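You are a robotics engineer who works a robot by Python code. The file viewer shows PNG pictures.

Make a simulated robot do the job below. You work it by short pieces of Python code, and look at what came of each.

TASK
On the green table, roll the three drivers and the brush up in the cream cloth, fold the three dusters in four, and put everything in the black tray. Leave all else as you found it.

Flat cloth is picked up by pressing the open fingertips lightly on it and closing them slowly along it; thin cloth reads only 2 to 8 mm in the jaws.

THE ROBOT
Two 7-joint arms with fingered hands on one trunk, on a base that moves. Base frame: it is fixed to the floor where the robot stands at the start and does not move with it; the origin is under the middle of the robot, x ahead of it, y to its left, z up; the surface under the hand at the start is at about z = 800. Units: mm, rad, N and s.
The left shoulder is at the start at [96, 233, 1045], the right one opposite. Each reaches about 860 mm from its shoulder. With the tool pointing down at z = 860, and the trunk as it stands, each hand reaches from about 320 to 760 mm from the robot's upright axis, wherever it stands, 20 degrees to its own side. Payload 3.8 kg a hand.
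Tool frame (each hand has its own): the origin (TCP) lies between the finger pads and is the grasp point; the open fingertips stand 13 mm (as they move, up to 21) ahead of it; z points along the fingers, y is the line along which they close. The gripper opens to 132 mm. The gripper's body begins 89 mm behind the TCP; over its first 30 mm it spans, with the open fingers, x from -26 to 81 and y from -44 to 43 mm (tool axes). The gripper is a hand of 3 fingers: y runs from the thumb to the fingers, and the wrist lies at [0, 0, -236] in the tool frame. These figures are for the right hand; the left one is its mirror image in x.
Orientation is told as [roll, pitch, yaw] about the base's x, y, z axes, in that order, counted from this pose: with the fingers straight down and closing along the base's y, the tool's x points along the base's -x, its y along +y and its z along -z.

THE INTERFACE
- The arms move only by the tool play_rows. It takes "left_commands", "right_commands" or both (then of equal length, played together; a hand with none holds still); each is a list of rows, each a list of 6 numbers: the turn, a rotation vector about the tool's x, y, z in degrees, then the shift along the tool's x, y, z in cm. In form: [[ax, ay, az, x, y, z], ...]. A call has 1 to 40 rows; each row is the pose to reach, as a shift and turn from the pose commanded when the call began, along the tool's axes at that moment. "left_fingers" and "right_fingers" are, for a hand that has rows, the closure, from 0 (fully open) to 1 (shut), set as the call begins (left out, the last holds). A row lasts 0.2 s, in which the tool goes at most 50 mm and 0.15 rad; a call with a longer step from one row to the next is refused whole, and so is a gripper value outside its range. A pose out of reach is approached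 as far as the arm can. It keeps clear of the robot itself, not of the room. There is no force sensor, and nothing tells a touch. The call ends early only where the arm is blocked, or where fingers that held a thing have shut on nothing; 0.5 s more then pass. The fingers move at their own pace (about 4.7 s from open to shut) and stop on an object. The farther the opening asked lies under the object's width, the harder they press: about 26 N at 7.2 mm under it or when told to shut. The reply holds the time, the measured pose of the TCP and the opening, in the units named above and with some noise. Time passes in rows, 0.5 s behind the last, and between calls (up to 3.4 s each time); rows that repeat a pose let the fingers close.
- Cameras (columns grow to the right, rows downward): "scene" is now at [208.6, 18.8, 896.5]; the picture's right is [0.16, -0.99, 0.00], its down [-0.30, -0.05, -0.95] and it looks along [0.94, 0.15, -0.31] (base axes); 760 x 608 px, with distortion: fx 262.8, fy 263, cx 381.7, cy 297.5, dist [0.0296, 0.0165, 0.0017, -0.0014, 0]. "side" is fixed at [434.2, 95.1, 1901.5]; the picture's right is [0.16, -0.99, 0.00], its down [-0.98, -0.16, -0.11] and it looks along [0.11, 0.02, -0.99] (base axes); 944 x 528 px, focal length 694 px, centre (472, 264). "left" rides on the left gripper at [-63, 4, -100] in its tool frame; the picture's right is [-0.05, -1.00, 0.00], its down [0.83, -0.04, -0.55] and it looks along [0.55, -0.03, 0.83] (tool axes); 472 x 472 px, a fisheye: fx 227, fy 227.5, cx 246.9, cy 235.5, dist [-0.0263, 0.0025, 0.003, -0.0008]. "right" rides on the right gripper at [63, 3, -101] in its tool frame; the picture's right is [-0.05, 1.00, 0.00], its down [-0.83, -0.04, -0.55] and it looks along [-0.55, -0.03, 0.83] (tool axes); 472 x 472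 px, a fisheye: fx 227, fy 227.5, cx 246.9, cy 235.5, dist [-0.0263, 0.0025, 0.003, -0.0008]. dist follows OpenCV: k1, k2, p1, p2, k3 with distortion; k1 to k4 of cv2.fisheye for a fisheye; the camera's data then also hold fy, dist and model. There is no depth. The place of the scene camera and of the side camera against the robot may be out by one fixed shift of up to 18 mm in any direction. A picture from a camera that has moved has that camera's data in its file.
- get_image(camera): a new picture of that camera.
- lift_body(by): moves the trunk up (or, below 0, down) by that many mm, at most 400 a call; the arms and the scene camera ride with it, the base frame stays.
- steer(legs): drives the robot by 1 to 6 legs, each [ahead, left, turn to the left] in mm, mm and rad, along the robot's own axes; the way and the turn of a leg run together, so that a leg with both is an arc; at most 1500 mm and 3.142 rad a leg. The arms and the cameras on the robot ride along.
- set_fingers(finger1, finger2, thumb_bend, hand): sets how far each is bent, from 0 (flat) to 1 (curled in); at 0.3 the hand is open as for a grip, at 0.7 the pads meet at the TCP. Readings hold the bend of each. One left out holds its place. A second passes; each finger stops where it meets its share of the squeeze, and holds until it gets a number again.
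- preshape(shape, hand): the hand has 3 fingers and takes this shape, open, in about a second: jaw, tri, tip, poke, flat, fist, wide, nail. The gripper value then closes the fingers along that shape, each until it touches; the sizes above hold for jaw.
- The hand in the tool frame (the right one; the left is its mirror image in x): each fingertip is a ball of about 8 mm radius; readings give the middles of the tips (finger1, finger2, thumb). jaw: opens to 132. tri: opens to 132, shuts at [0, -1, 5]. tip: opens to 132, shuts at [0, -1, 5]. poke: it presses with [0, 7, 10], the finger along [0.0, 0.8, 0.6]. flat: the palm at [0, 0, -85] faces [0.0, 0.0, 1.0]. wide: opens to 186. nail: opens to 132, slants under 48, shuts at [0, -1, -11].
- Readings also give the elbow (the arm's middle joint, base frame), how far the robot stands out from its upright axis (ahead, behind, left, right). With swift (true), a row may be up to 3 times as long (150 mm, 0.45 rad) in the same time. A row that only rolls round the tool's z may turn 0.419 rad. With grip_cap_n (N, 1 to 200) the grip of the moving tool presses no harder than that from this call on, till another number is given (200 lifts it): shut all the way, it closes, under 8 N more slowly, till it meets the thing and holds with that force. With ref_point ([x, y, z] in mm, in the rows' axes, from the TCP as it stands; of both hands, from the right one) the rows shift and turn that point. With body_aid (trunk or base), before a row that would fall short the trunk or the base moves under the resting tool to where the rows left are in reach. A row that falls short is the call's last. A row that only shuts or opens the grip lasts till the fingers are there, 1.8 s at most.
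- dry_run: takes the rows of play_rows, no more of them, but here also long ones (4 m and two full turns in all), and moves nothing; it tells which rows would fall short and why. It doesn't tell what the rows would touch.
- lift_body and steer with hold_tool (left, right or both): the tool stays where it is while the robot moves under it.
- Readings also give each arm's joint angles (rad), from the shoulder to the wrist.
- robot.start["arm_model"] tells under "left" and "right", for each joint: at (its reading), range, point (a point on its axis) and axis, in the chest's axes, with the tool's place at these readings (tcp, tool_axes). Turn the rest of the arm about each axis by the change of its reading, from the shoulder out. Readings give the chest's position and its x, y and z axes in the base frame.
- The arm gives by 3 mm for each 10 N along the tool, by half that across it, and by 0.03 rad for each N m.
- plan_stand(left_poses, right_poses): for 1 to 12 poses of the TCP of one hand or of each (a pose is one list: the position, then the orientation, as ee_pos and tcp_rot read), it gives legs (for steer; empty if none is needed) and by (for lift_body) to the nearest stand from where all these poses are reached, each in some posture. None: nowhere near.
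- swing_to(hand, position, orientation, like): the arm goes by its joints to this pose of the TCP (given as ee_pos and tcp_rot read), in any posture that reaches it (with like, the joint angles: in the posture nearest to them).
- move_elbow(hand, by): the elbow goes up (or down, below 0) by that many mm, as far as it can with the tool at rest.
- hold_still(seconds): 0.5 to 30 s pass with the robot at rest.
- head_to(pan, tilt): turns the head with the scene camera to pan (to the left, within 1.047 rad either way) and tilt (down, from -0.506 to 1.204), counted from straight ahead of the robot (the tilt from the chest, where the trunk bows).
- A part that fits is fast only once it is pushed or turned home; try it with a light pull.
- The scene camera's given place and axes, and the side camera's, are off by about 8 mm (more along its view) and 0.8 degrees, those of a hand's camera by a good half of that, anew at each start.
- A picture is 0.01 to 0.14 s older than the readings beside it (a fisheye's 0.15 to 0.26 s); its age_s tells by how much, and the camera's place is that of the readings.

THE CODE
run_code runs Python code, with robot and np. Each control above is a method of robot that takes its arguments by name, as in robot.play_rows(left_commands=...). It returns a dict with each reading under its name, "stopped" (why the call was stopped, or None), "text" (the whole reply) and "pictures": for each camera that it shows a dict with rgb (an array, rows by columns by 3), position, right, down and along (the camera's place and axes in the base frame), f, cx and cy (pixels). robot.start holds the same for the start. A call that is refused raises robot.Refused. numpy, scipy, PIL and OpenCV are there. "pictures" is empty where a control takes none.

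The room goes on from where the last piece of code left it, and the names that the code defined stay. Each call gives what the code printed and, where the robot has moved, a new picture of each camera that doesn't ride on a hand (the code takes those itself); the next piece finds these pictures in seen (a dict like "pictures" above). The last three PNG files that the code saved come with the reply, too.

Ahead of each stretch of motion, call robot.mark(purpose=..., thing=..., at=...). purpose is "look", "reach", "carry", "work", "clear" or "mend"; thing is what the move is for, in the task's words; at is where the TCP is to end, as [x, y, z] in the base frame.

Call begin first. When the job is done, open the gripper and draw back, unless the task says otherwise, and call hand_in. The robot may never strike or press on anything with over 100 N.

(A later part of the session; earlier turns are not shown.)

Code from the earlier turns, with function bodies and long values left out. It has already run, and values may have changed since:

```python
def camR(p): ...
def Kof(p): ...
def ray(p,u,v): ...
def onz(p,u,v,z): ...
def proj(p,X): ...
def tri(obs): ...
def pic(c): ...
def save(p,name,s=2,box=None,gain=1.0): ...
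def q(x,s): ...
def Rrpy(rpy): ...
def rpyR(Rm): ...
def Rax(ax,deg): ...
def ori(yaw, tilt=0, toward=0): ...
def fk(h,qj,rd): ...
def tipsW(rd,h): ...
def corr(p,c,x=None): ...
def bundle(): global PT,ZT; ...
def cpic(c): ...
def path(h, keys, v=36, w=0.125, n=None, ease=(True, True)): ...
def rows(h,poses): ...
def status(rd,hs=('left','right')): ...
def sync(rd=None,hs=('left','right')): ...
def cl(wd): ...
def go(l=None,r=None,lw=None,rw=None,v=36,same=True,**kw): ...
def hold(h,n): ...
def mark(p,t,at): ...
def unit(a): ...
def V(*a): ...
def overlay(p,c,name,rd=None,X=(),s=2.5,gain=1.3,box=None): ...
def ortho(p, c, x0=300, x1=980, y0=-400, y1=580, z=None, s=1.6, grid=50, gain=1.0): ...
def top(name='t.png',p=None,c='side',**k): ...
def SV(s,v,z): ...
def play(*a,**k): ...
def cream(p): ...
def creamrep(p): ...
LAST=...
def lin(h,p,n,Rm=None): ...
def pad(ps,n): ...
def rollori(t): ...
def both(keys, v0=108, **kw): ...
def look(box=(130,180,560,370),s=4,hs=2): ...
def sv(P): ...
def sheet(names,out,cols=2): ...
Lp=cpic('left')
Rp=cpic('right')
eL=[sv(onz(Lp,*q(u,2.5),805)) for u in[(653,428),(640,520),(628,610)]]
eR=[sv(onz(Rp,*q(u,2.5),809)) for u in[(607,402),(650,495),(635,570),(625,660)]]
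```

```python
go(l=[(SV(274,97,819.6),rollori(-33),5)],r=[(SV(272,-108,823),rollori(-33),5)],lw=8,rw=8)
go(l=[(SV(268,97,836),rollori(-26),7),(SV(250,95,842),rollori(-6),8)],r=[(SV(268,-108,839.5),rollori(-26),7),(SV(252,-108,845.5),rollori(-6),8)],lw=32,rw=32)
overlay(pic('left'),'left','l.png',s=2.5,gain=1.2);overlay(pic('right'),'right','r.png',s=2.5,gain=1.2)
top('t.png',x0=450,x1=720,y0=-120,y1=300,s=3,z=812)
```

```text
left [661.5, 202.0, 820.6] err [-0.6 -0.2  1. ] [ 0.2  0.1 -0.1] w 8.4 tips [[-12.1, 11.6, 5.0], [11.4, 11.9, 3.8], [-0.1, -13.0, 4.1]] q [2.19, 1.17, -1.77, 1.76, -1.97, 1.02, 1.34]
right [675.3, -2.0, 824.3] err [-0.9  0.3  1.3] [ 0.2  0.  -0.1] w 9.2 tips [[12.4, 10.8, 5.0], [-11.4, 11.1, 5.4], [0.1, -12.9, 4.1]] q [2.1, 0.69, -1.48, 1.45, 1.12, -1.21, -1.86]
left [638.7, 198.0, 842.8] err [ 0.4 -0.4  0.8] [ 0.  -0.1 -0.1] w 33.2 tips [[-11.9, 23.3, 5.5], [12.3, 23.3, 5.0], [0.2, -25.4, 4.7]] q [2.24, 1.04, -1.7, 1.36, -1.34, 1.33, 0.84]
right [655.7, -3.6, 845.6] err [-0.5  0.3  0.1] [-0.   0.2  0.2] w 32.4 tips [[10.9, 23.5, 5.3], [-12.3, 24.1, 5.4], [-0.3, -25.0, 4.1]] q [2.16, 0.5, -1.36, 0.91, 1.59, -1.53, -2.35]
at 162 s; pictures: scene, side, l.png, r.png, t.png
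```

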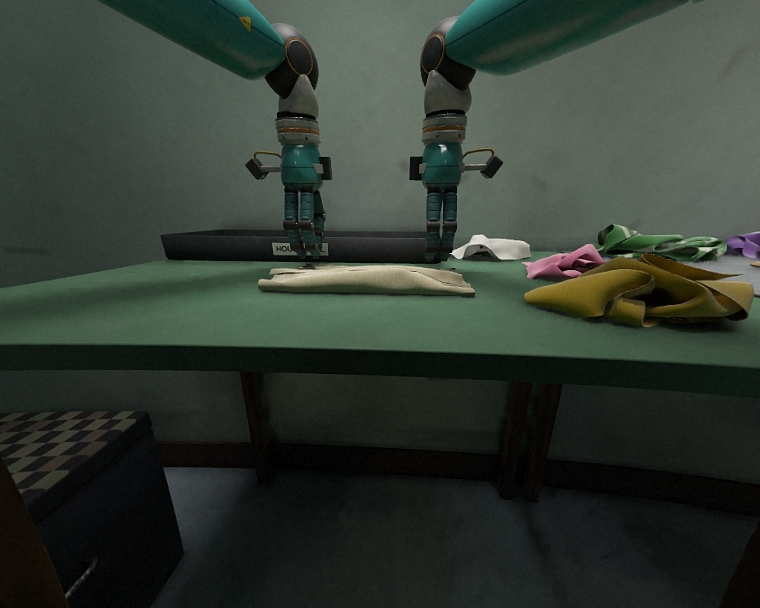

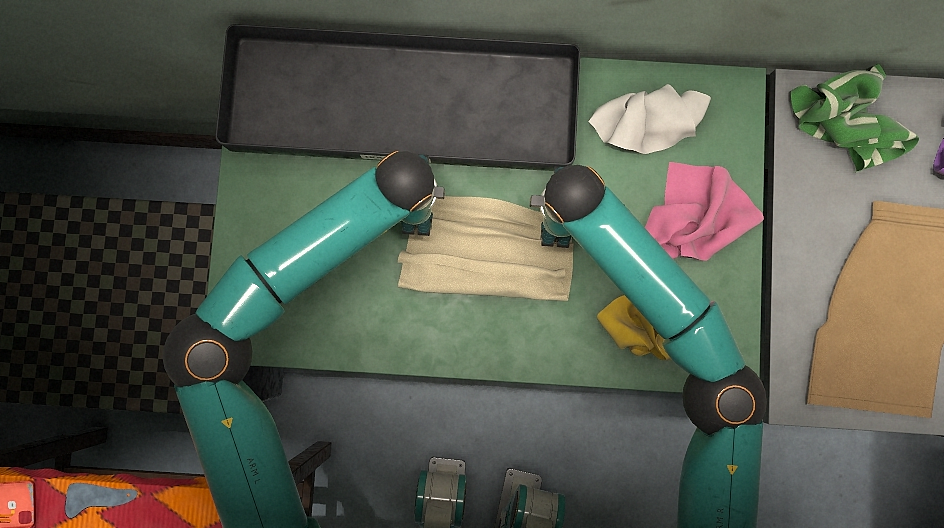

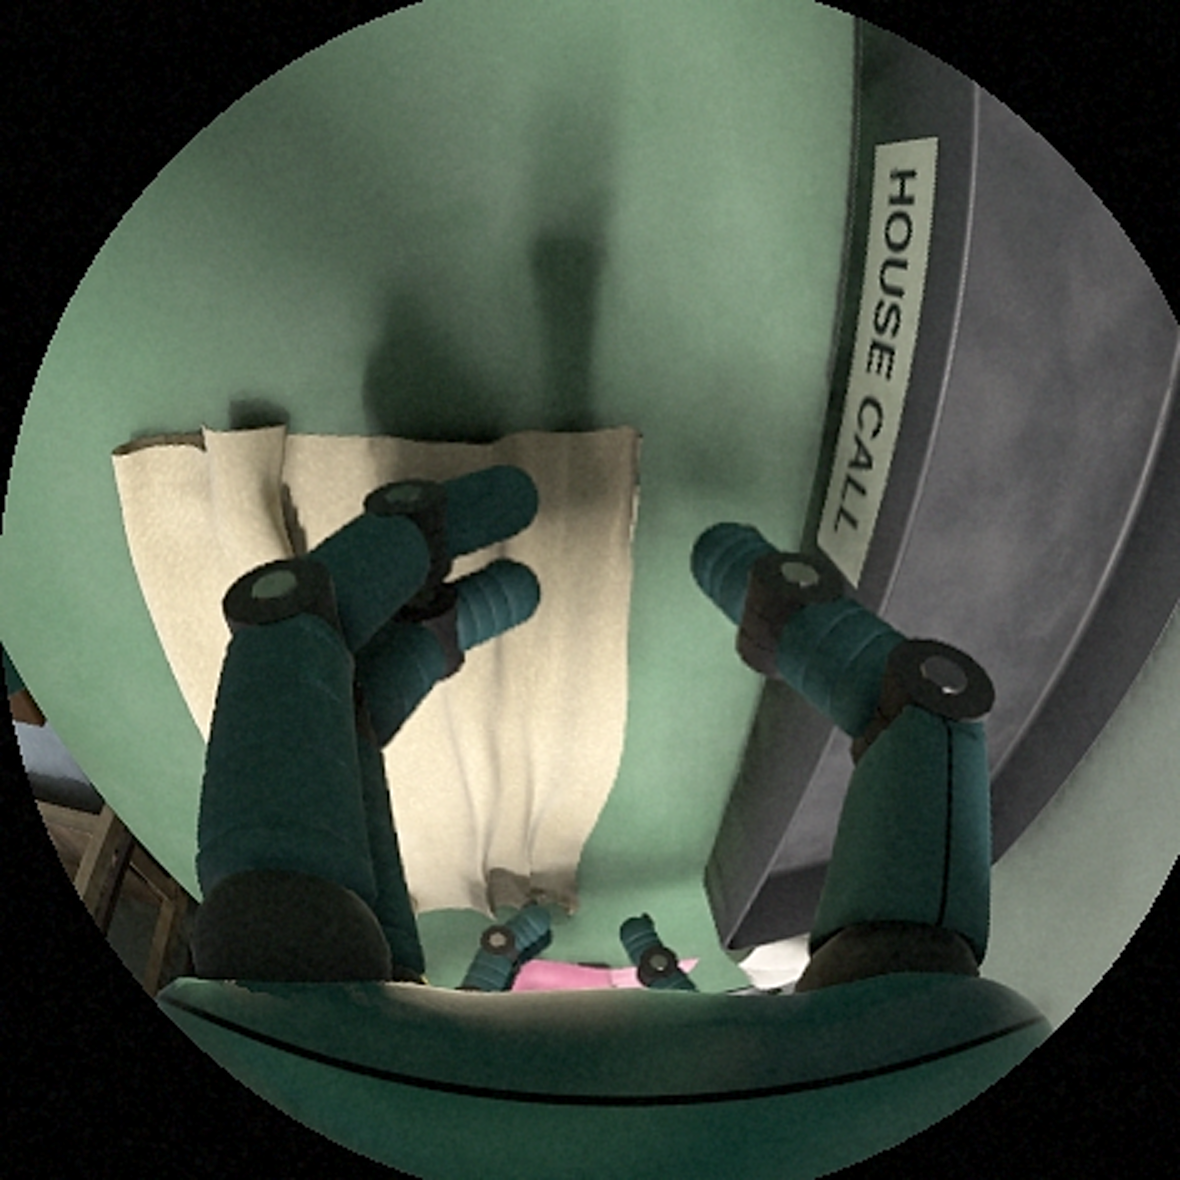

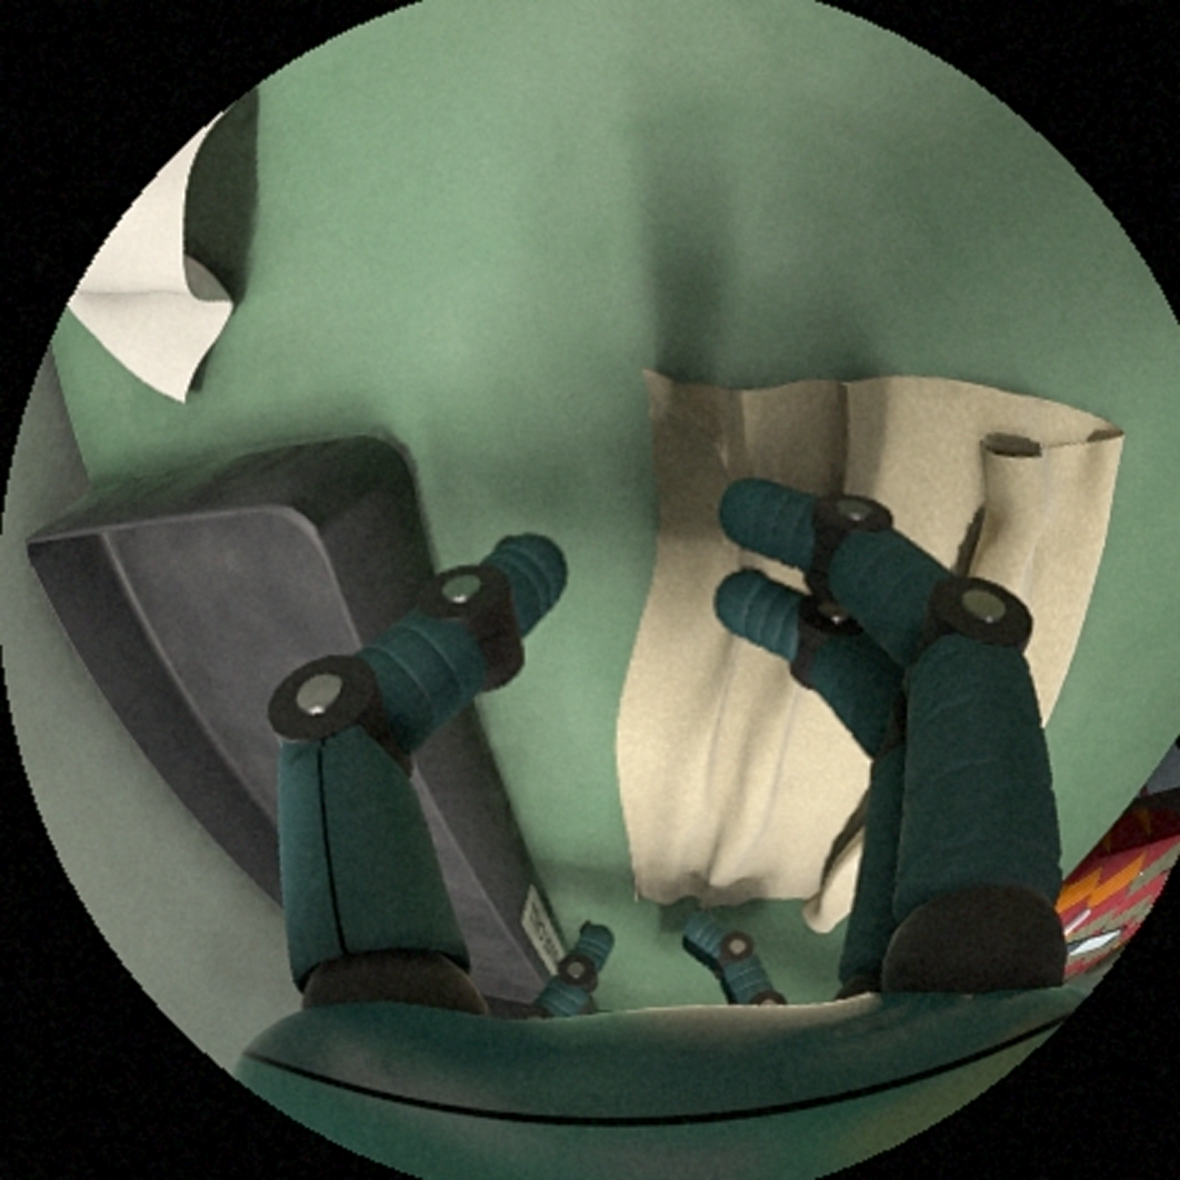

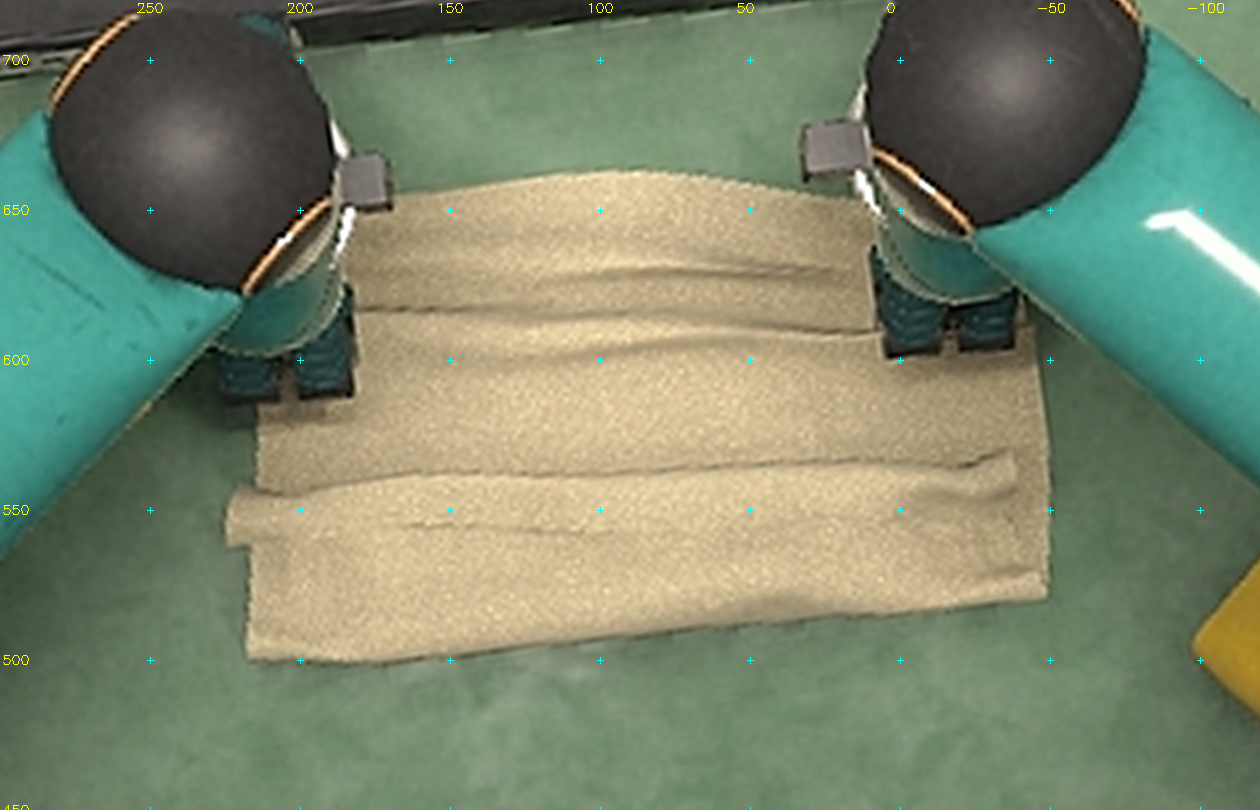

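```python
top('t.png',s=1.6)
save(pic('scene'),'c.png',3,(130,160,600,400),gain=1.4)
overlay(pic('left'),'left','l.png',s=1.6,gain=1.5);overlay(pic('right'),'right','r.png',s=1.6,gain=1.5)
sheet(['l.png','r.png'],'h.png')
```

```text
at 162 s; pictures: t.png, c.png, h.png
```

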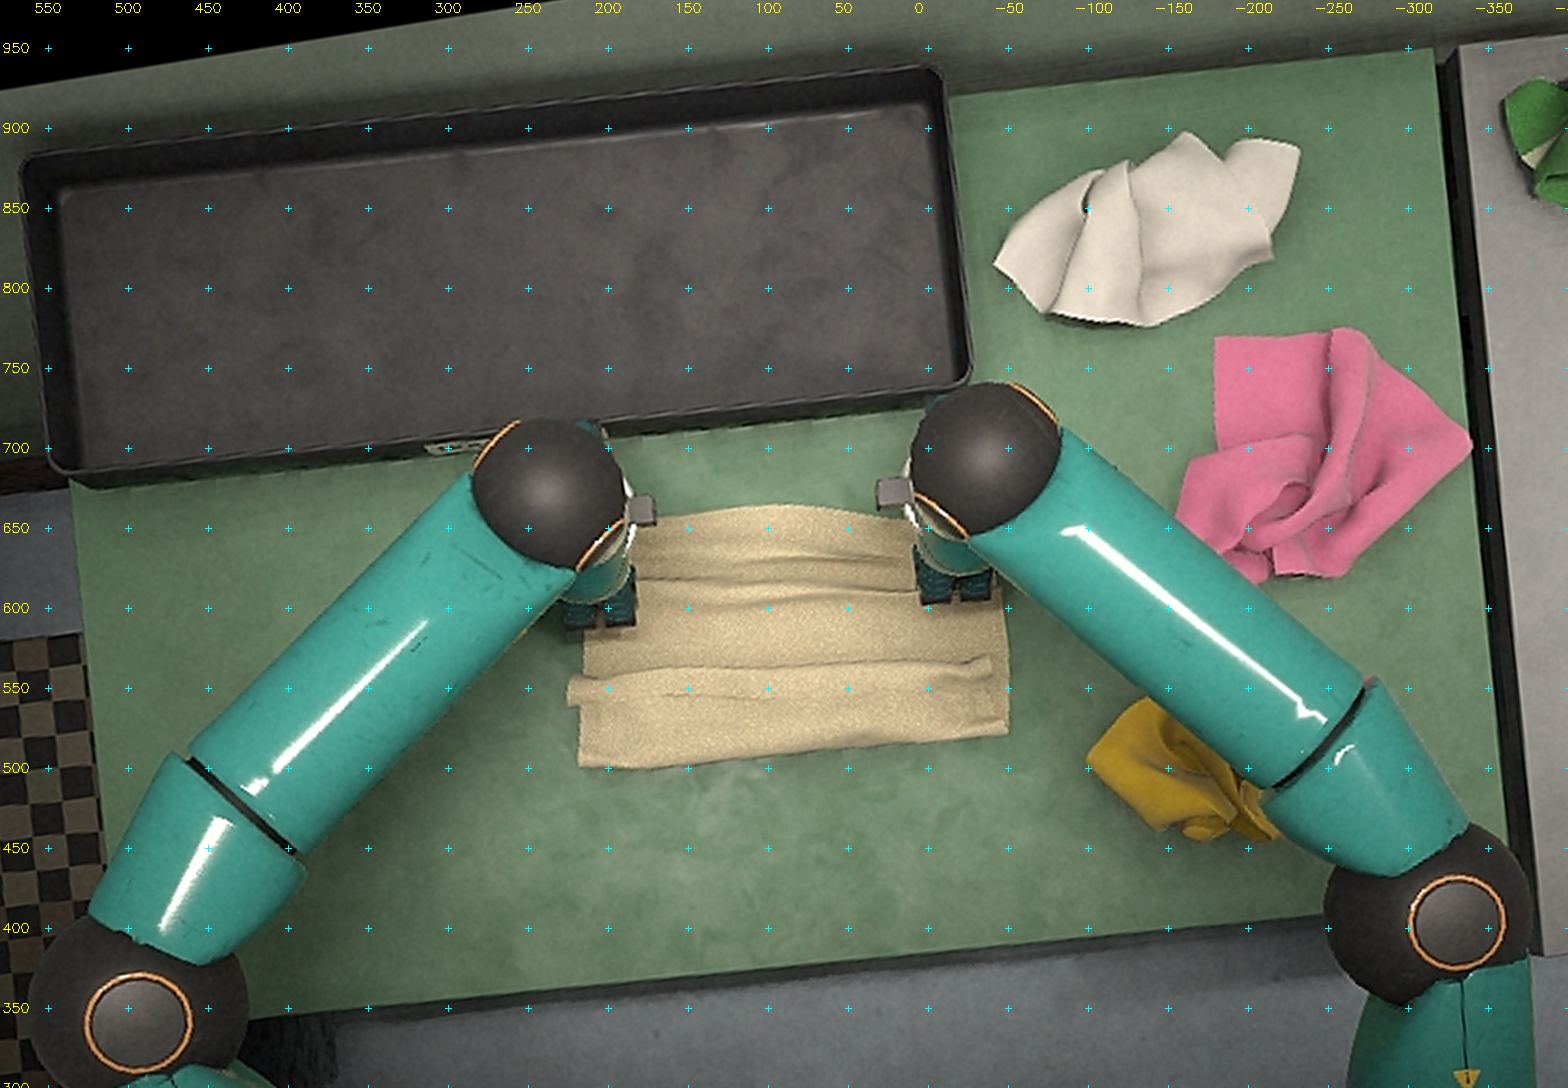

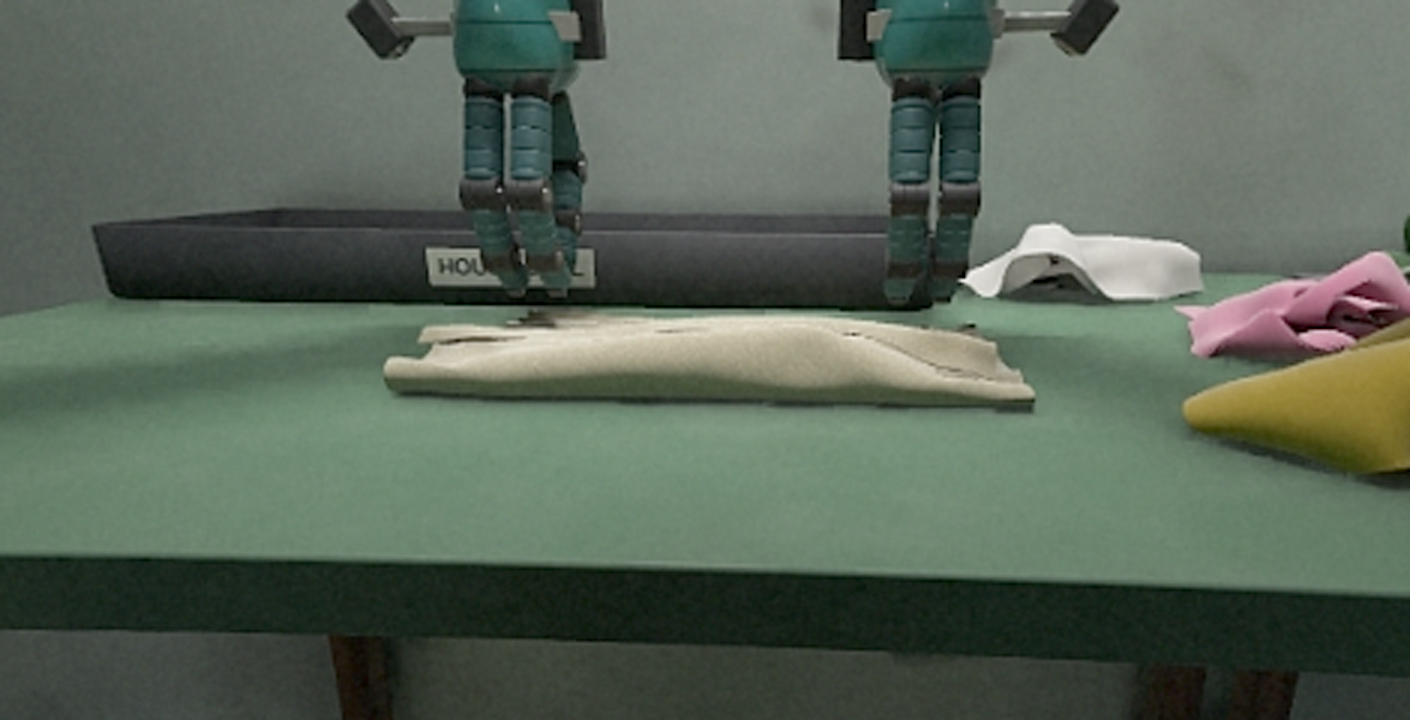

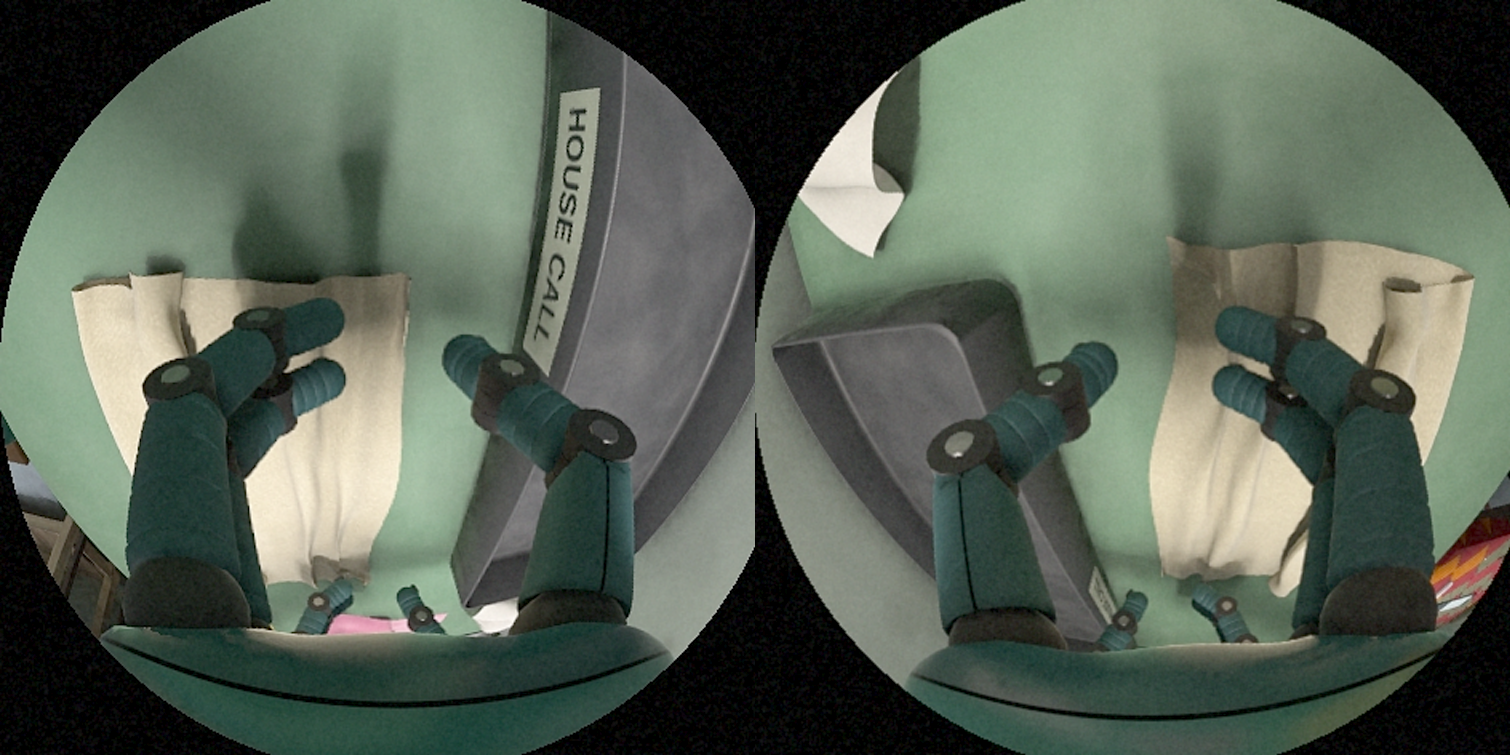

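```python
pl=cpic('left');pr=cpic('right')
for uv in [(410,275),(406,330),(403,400),(402,470)]:
    print('L',sv(onz(pl,uv[0]/1.6,uv[1]/1.6,ZT+2)))
for uv in [(1169,238),(1172,300),(1172,370),(1152,450)]:
    print('R',sv(onz(pr,(uv[0]-755)/1.6,uv[1]/1.6,ZT+2)))
print(LAST['left_fingertips'],LAST['right_fingertips'])
print([sv(t) for t in tipsW(LAST,'left')],[sv(t) for t in tipsW(LAST,'right')])
```

```text
L [260.6 111.5 806.1]
L [260.7  86.9 806.1]
L [262.1  49.5 806.1]
L [265.2  -1.2 806.1]
R [ 253.9 -142.4  806.1]
R [ 253.6 -116.   806.1]
R [254.5 -81.6 806.1]
R [266.5 -29.3 806.1]
[[-11.9, 23.3, 5.5], [12.3, 23.3, 5.0], [0.2, -25.4, 4.7]] [[10.9, 23.5, 5.3], [-12.3, 24.1, 5.4], [-0.3, -25.0, 4.1]]
[array([227.8, 106.6, 834.9]), array([227.7,  82.4, 835.4]), array([276.1,  94.4, 840.8])] [array([ 228.7, -118.7,  838. ]), array([228. , -95.5, 837.8]), array([ 276.8, -107.3,  844. ])]
at 162 s; pictures: none, as the robot has not moved
```

```python
mark('reach','cream cloth',SV(232,84,814))
go(l=[(SV(235,85,828),rollori(0),14),(SV(232,84,814),rollori(0),7)],r=[(SV(228,-108,831.5),rollori(0),14),(SV(225,-108,817.5),rollori(0),7)],lw=34,rw=34)
play(hold('left',2),hold('right',2),lw=0,rw=0,grip_cap_n=20)
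overlay(pic('left'),'left','l.png',s=1.6,gain=1.5);overlay(pic('right'),'right','r.png',s=1.6,gain=1.5)
sheet(['l.png','r.png'],'h.png')
save(pic('scene'),'c.png',4,(230,200,520,330),gain=1.4)
```

```text
left [621.2, 186.5, 816.3] err [-0.   0.5  2.3] [ 0.1 -0.2  0. ] w 34.8 tips [[-12.2, 25.2, 4.8], [11.5, 25.3, 4.9], [0.0, -26.0, 4.0]] q [2.19, 0.99, -1.7, 1.32, -1.28, 1.36, 0.82]
right [629.3, -6.5, 819.7] err [-0.  -0.5  2.2] [ 0.  -0.1  0.2] w 34.2 tips [[11.7, 24.6, 5.0], [-12.3, 24.1, 5.4], [-0.3, -26.5, 3.5]] q [2.12, 0.51, -1.37, 0.94, 1.64, -1.56, -2.33]
left [622.1, 185.9, 817.3] err [ 0.9 -0.1  3.3] [-0.1 -0.2 -0. ] w 0.0 tips [[-12.4, 6.0, 5.7], [12.2, 6.2, 5.9], [-0.3, -5.8, 4.6]] q [2.19, 0.99, -1.7, 1.31, -1.28, 1.36, 0.82]
right [629.6, -5.7, 821.4] err [0.3 0.3 3.9] [ 0.1 -0.2  0.2] w 0.0 tips [[11.8, 6.3, 5.5], [-12.0, 6.3, 6.1], [0.4, -6.3, 5.3]] q [2.12, 0.51, -1.37, 0.94, 1.64, -1.56, -2.33]
at 166 s; pictures: scene, side, h.png, c.png
```

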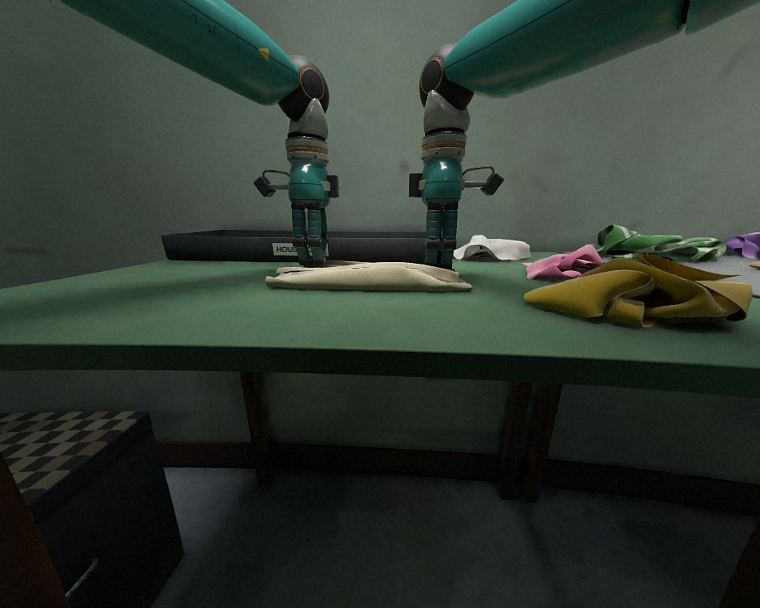

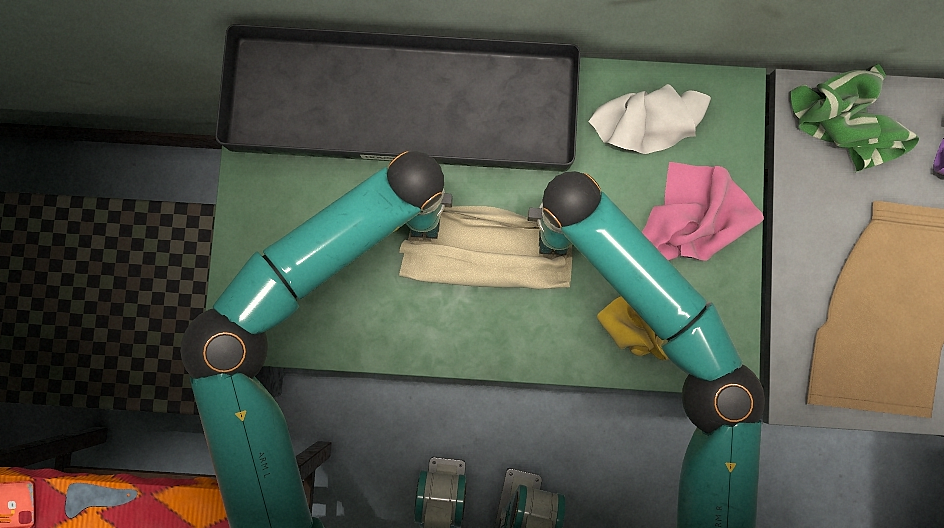

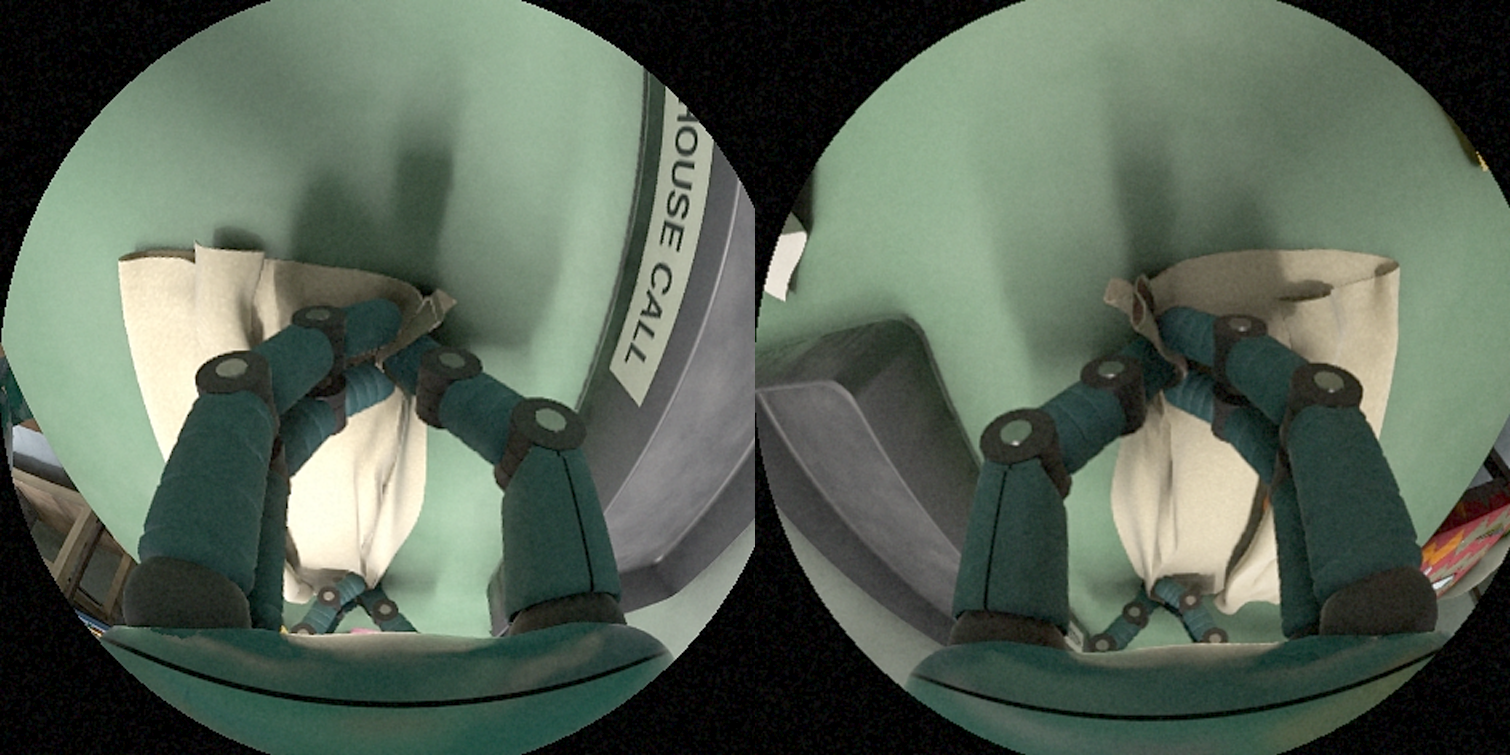

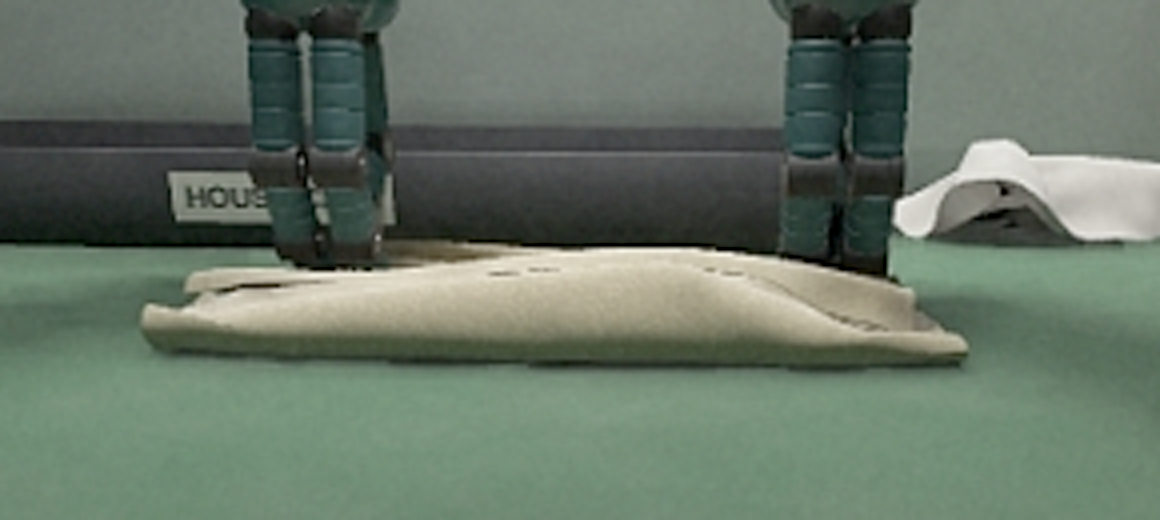

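```python
def both2(keys,vl=84,vr=-108,ds=0,**kw):
    L_=[(SV(k[0],vl,k[1]),rollori(k[2]),k[3] if len(k)>3 else 14) for k in keys]
    R_=[(SV(k[0]+ds,vr,k[1]+3.5),rollori(k[2]),k[3] if len(k)>3 else 14) for k in keys]
    return go(l=L_,r=R_,**kw)
def hands(s=1.6,name='h.png'):
    overlay(pic('left'),'left','l.png',s=s,gain=1.5);overlay(pic('right'),'right','r.png',s=s,gain=1.5);sheet(['l.png','r.png'],name)
mark('work','cream cloth',SV(165,85,880))
both2([(227,838,-3),(205,866,-8),(165,880,-14)],vl=86,vr=-110,ds=-4)
hands();save(pic('scene'),'c.png',4,(230,170,520,330),gain=1.4)
```

```text
left [554.0, 182.2, 880.6] err [-0.3 -0.5  0.6] [-0.2 -0.1 -0.1] w 0.0 tips [[-12.4, 6.0, 5.7], [12.2, 6.2, 5.9], [-0.3, -5.8, 4.6]] q [2.37, 1.25, -1.71, 1.9, -1.49, 1.28, 1.21]
right [565.3, -12.5, 883.7] err [-0.4  0.5  0.2] [ 0.2 -0.1  0.1] w 0.0 tips [[12.4, 5.4, 6.5], [-12.0, 6.3, 6.1], [0.3, -5.0, 4.9]] q [2.19, 0.78, -1.35, 1.62, 1.52, -1.5, -1.89]
at 168 s; pictures: scene, side, h.png, c.png
```

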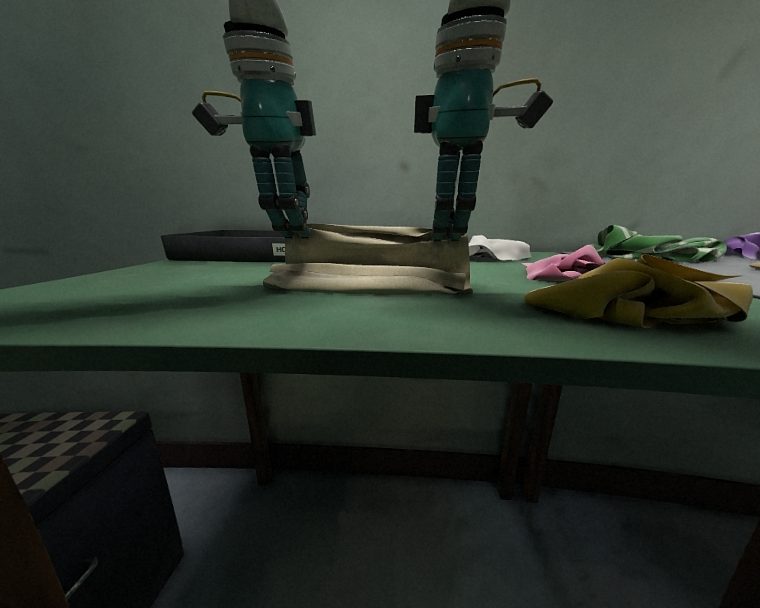

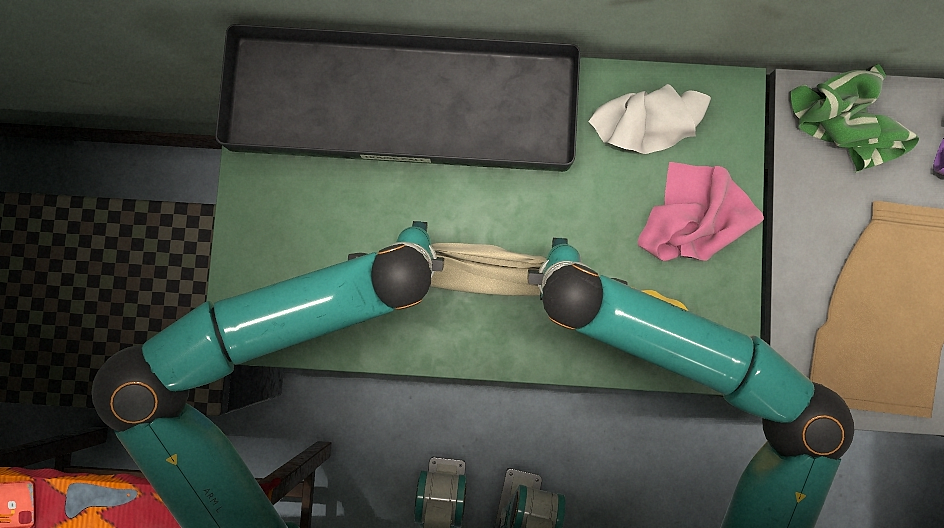

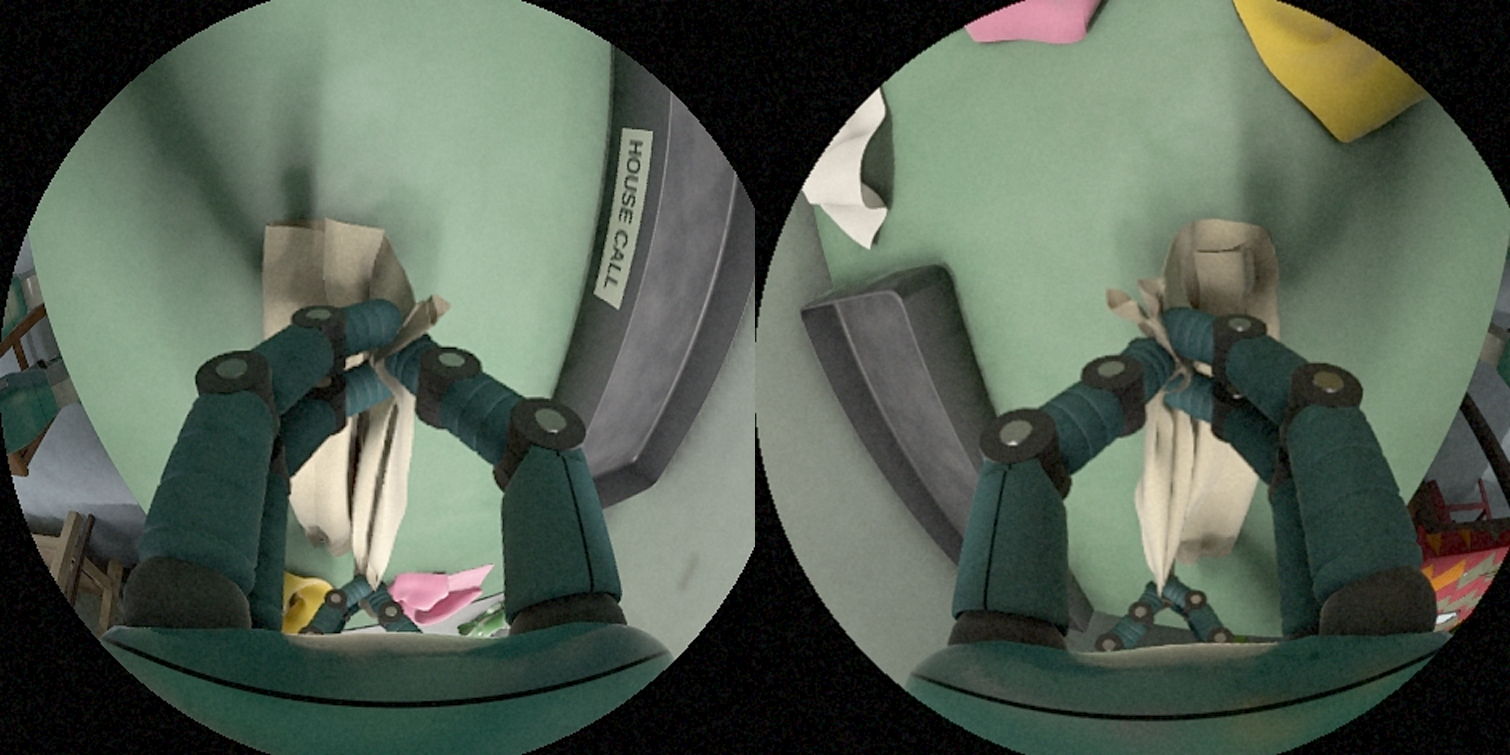

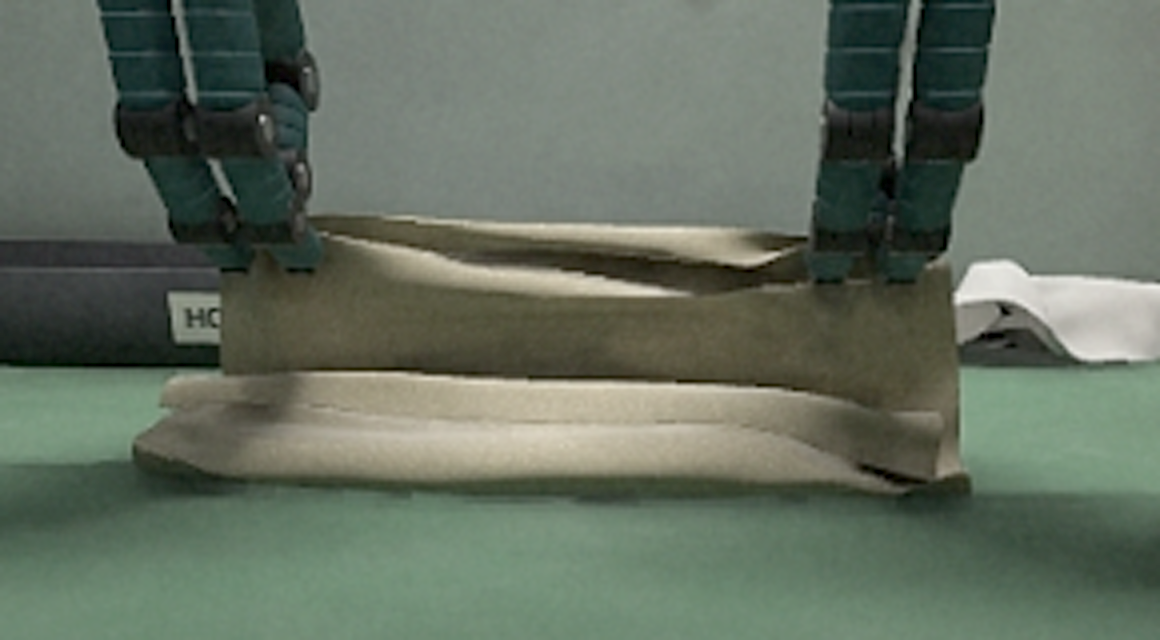

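```python
mark('work','cream cloth',SV(102,85,842))
both2([(140,872,-18,12),(118,857,-22,10),(102,842,-25,9)],vl=87,vr=-111,ds=-3)
hands();save(pic('scene'),'c.png',4,(210,170,530,340),gain=1.4)
```

```text
left [491.4, 178.4, 842.4] err [-0.  -0.4  0.4] [ 0.  -0.2 -0.1] w 0.0 tips [[-12.4, 6.0, 5.7], [12.2, 6.2, 5.9], [-0.3, -5.8, 4.6]] q [2.35, 1.34, -1.78, 2.32, -1.88, 1.23, 1.64]
right [504.0, -18.1, 845.4] err [ 0.1  0.8 -0.1] [ 0.1  0.  -0. ] w 0.0 tips [[12.4, 5.4, 6.5], [-12.0, 6.3, 6.1], [0.3, -5.0, 4.9]] q [2.16, 0.85, -1.43, 2.06, 1.25, -1.46, -1.5]
at 170 s; pictures: scene, side, h.png, c.png
```

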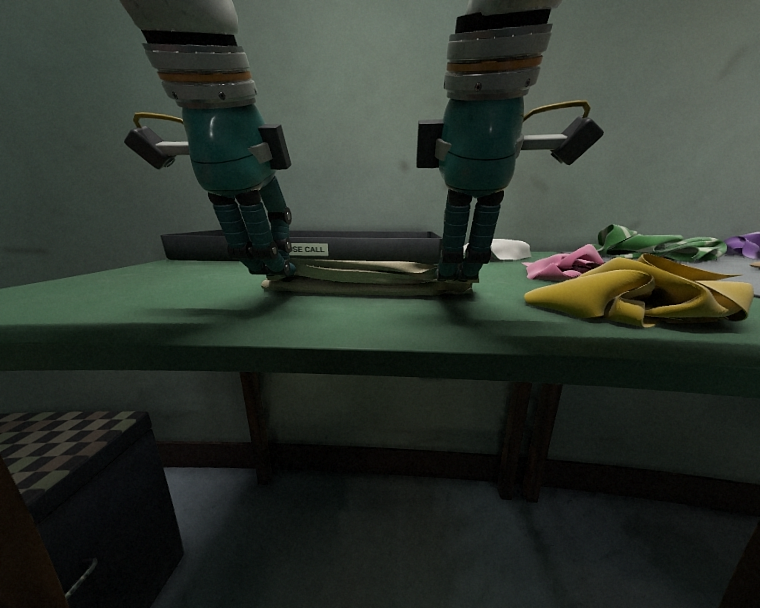

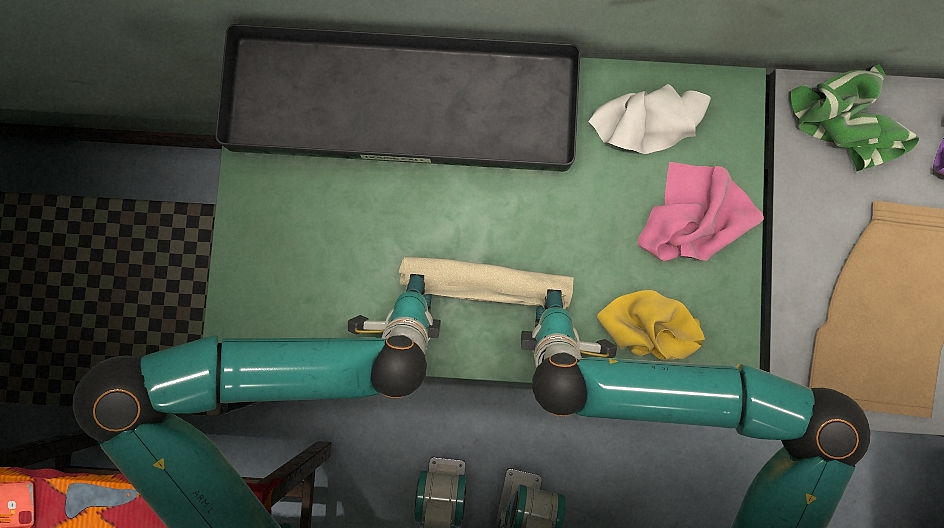

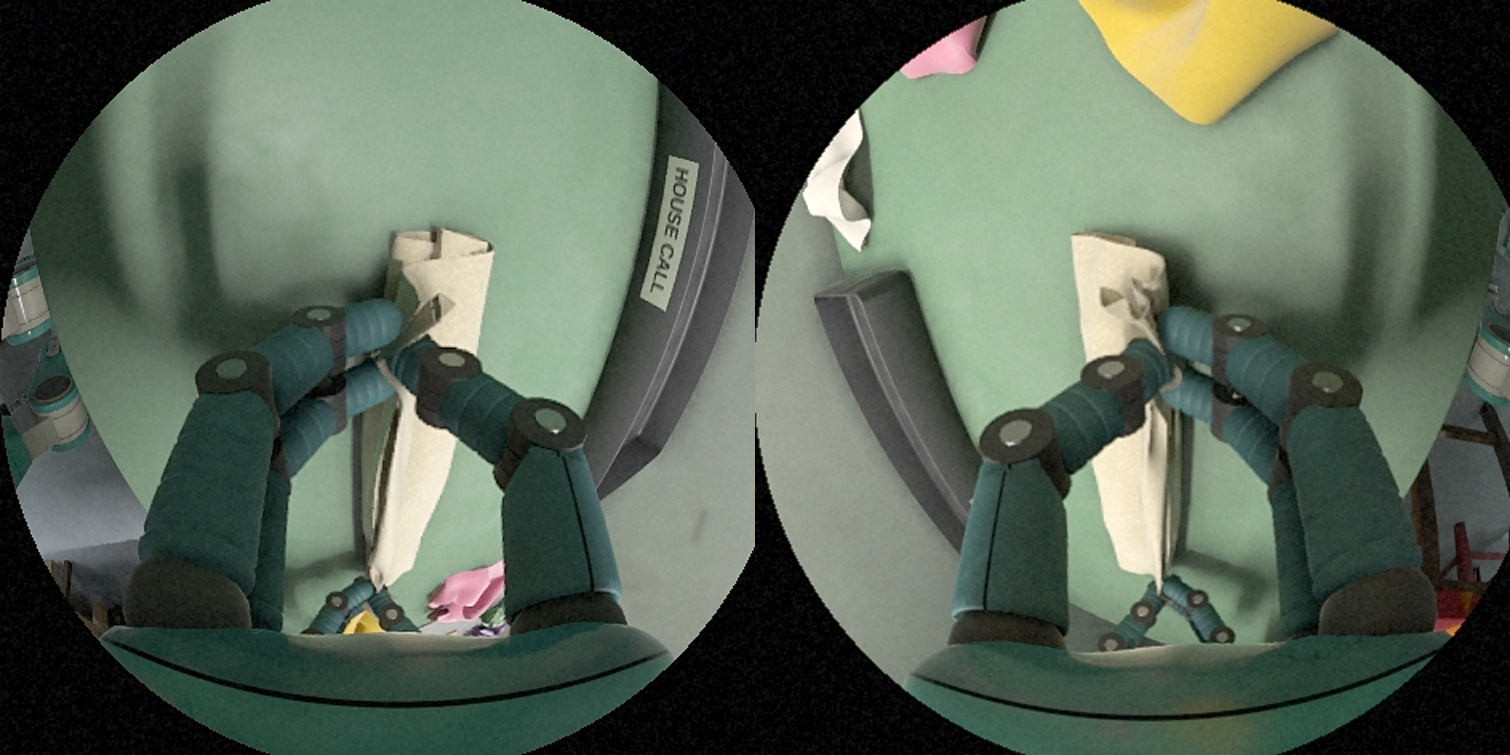

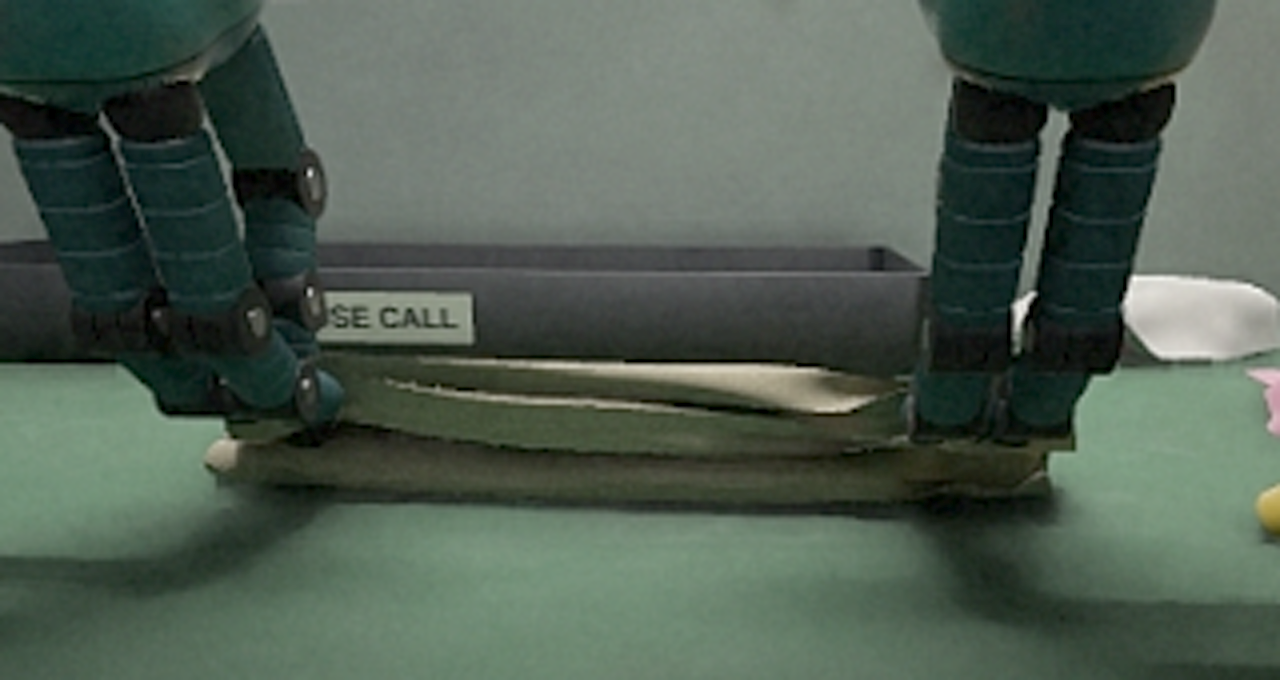

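```python
mark('work','cream cloth',SV(86,85,824))
both2([(92,833,-25,8),(86,824,-25,6)],vl=87,vr=-111,ds=-1)
hands(name='h0.png');save(pic('scene'),'c.png',4,(210,170,530,340),gain=1.4)
```

```text
left [475.2, 177.3, 824.2] err [-0.3 -0.2  0.2] [ 0.  -0.1 -0.2] w 0.0 tips [[-12.4, 6.0, 5.7], [12.2, 6.2, 5.9], [-0.3, -5.8, 4.6]] q [2.31, 1.33, -1.79, 2.38, -1.95, 1.24, 1.72]
right [489.8, -19.5, 828.0] err [-0.2  0.5  0.5] [ 0.1  0.1 -0.1] w 0.0 tips [[12.4, 5.4, 6.5], [-12.0, 6.3, 6.1], [0.3, -5.0, 4.9]] q [2.13, 0.85, -1.44, 2.1, 1.21, -1.46, -1.44]
at 172 s; pictures: scene, side, h0.png, c.png
```

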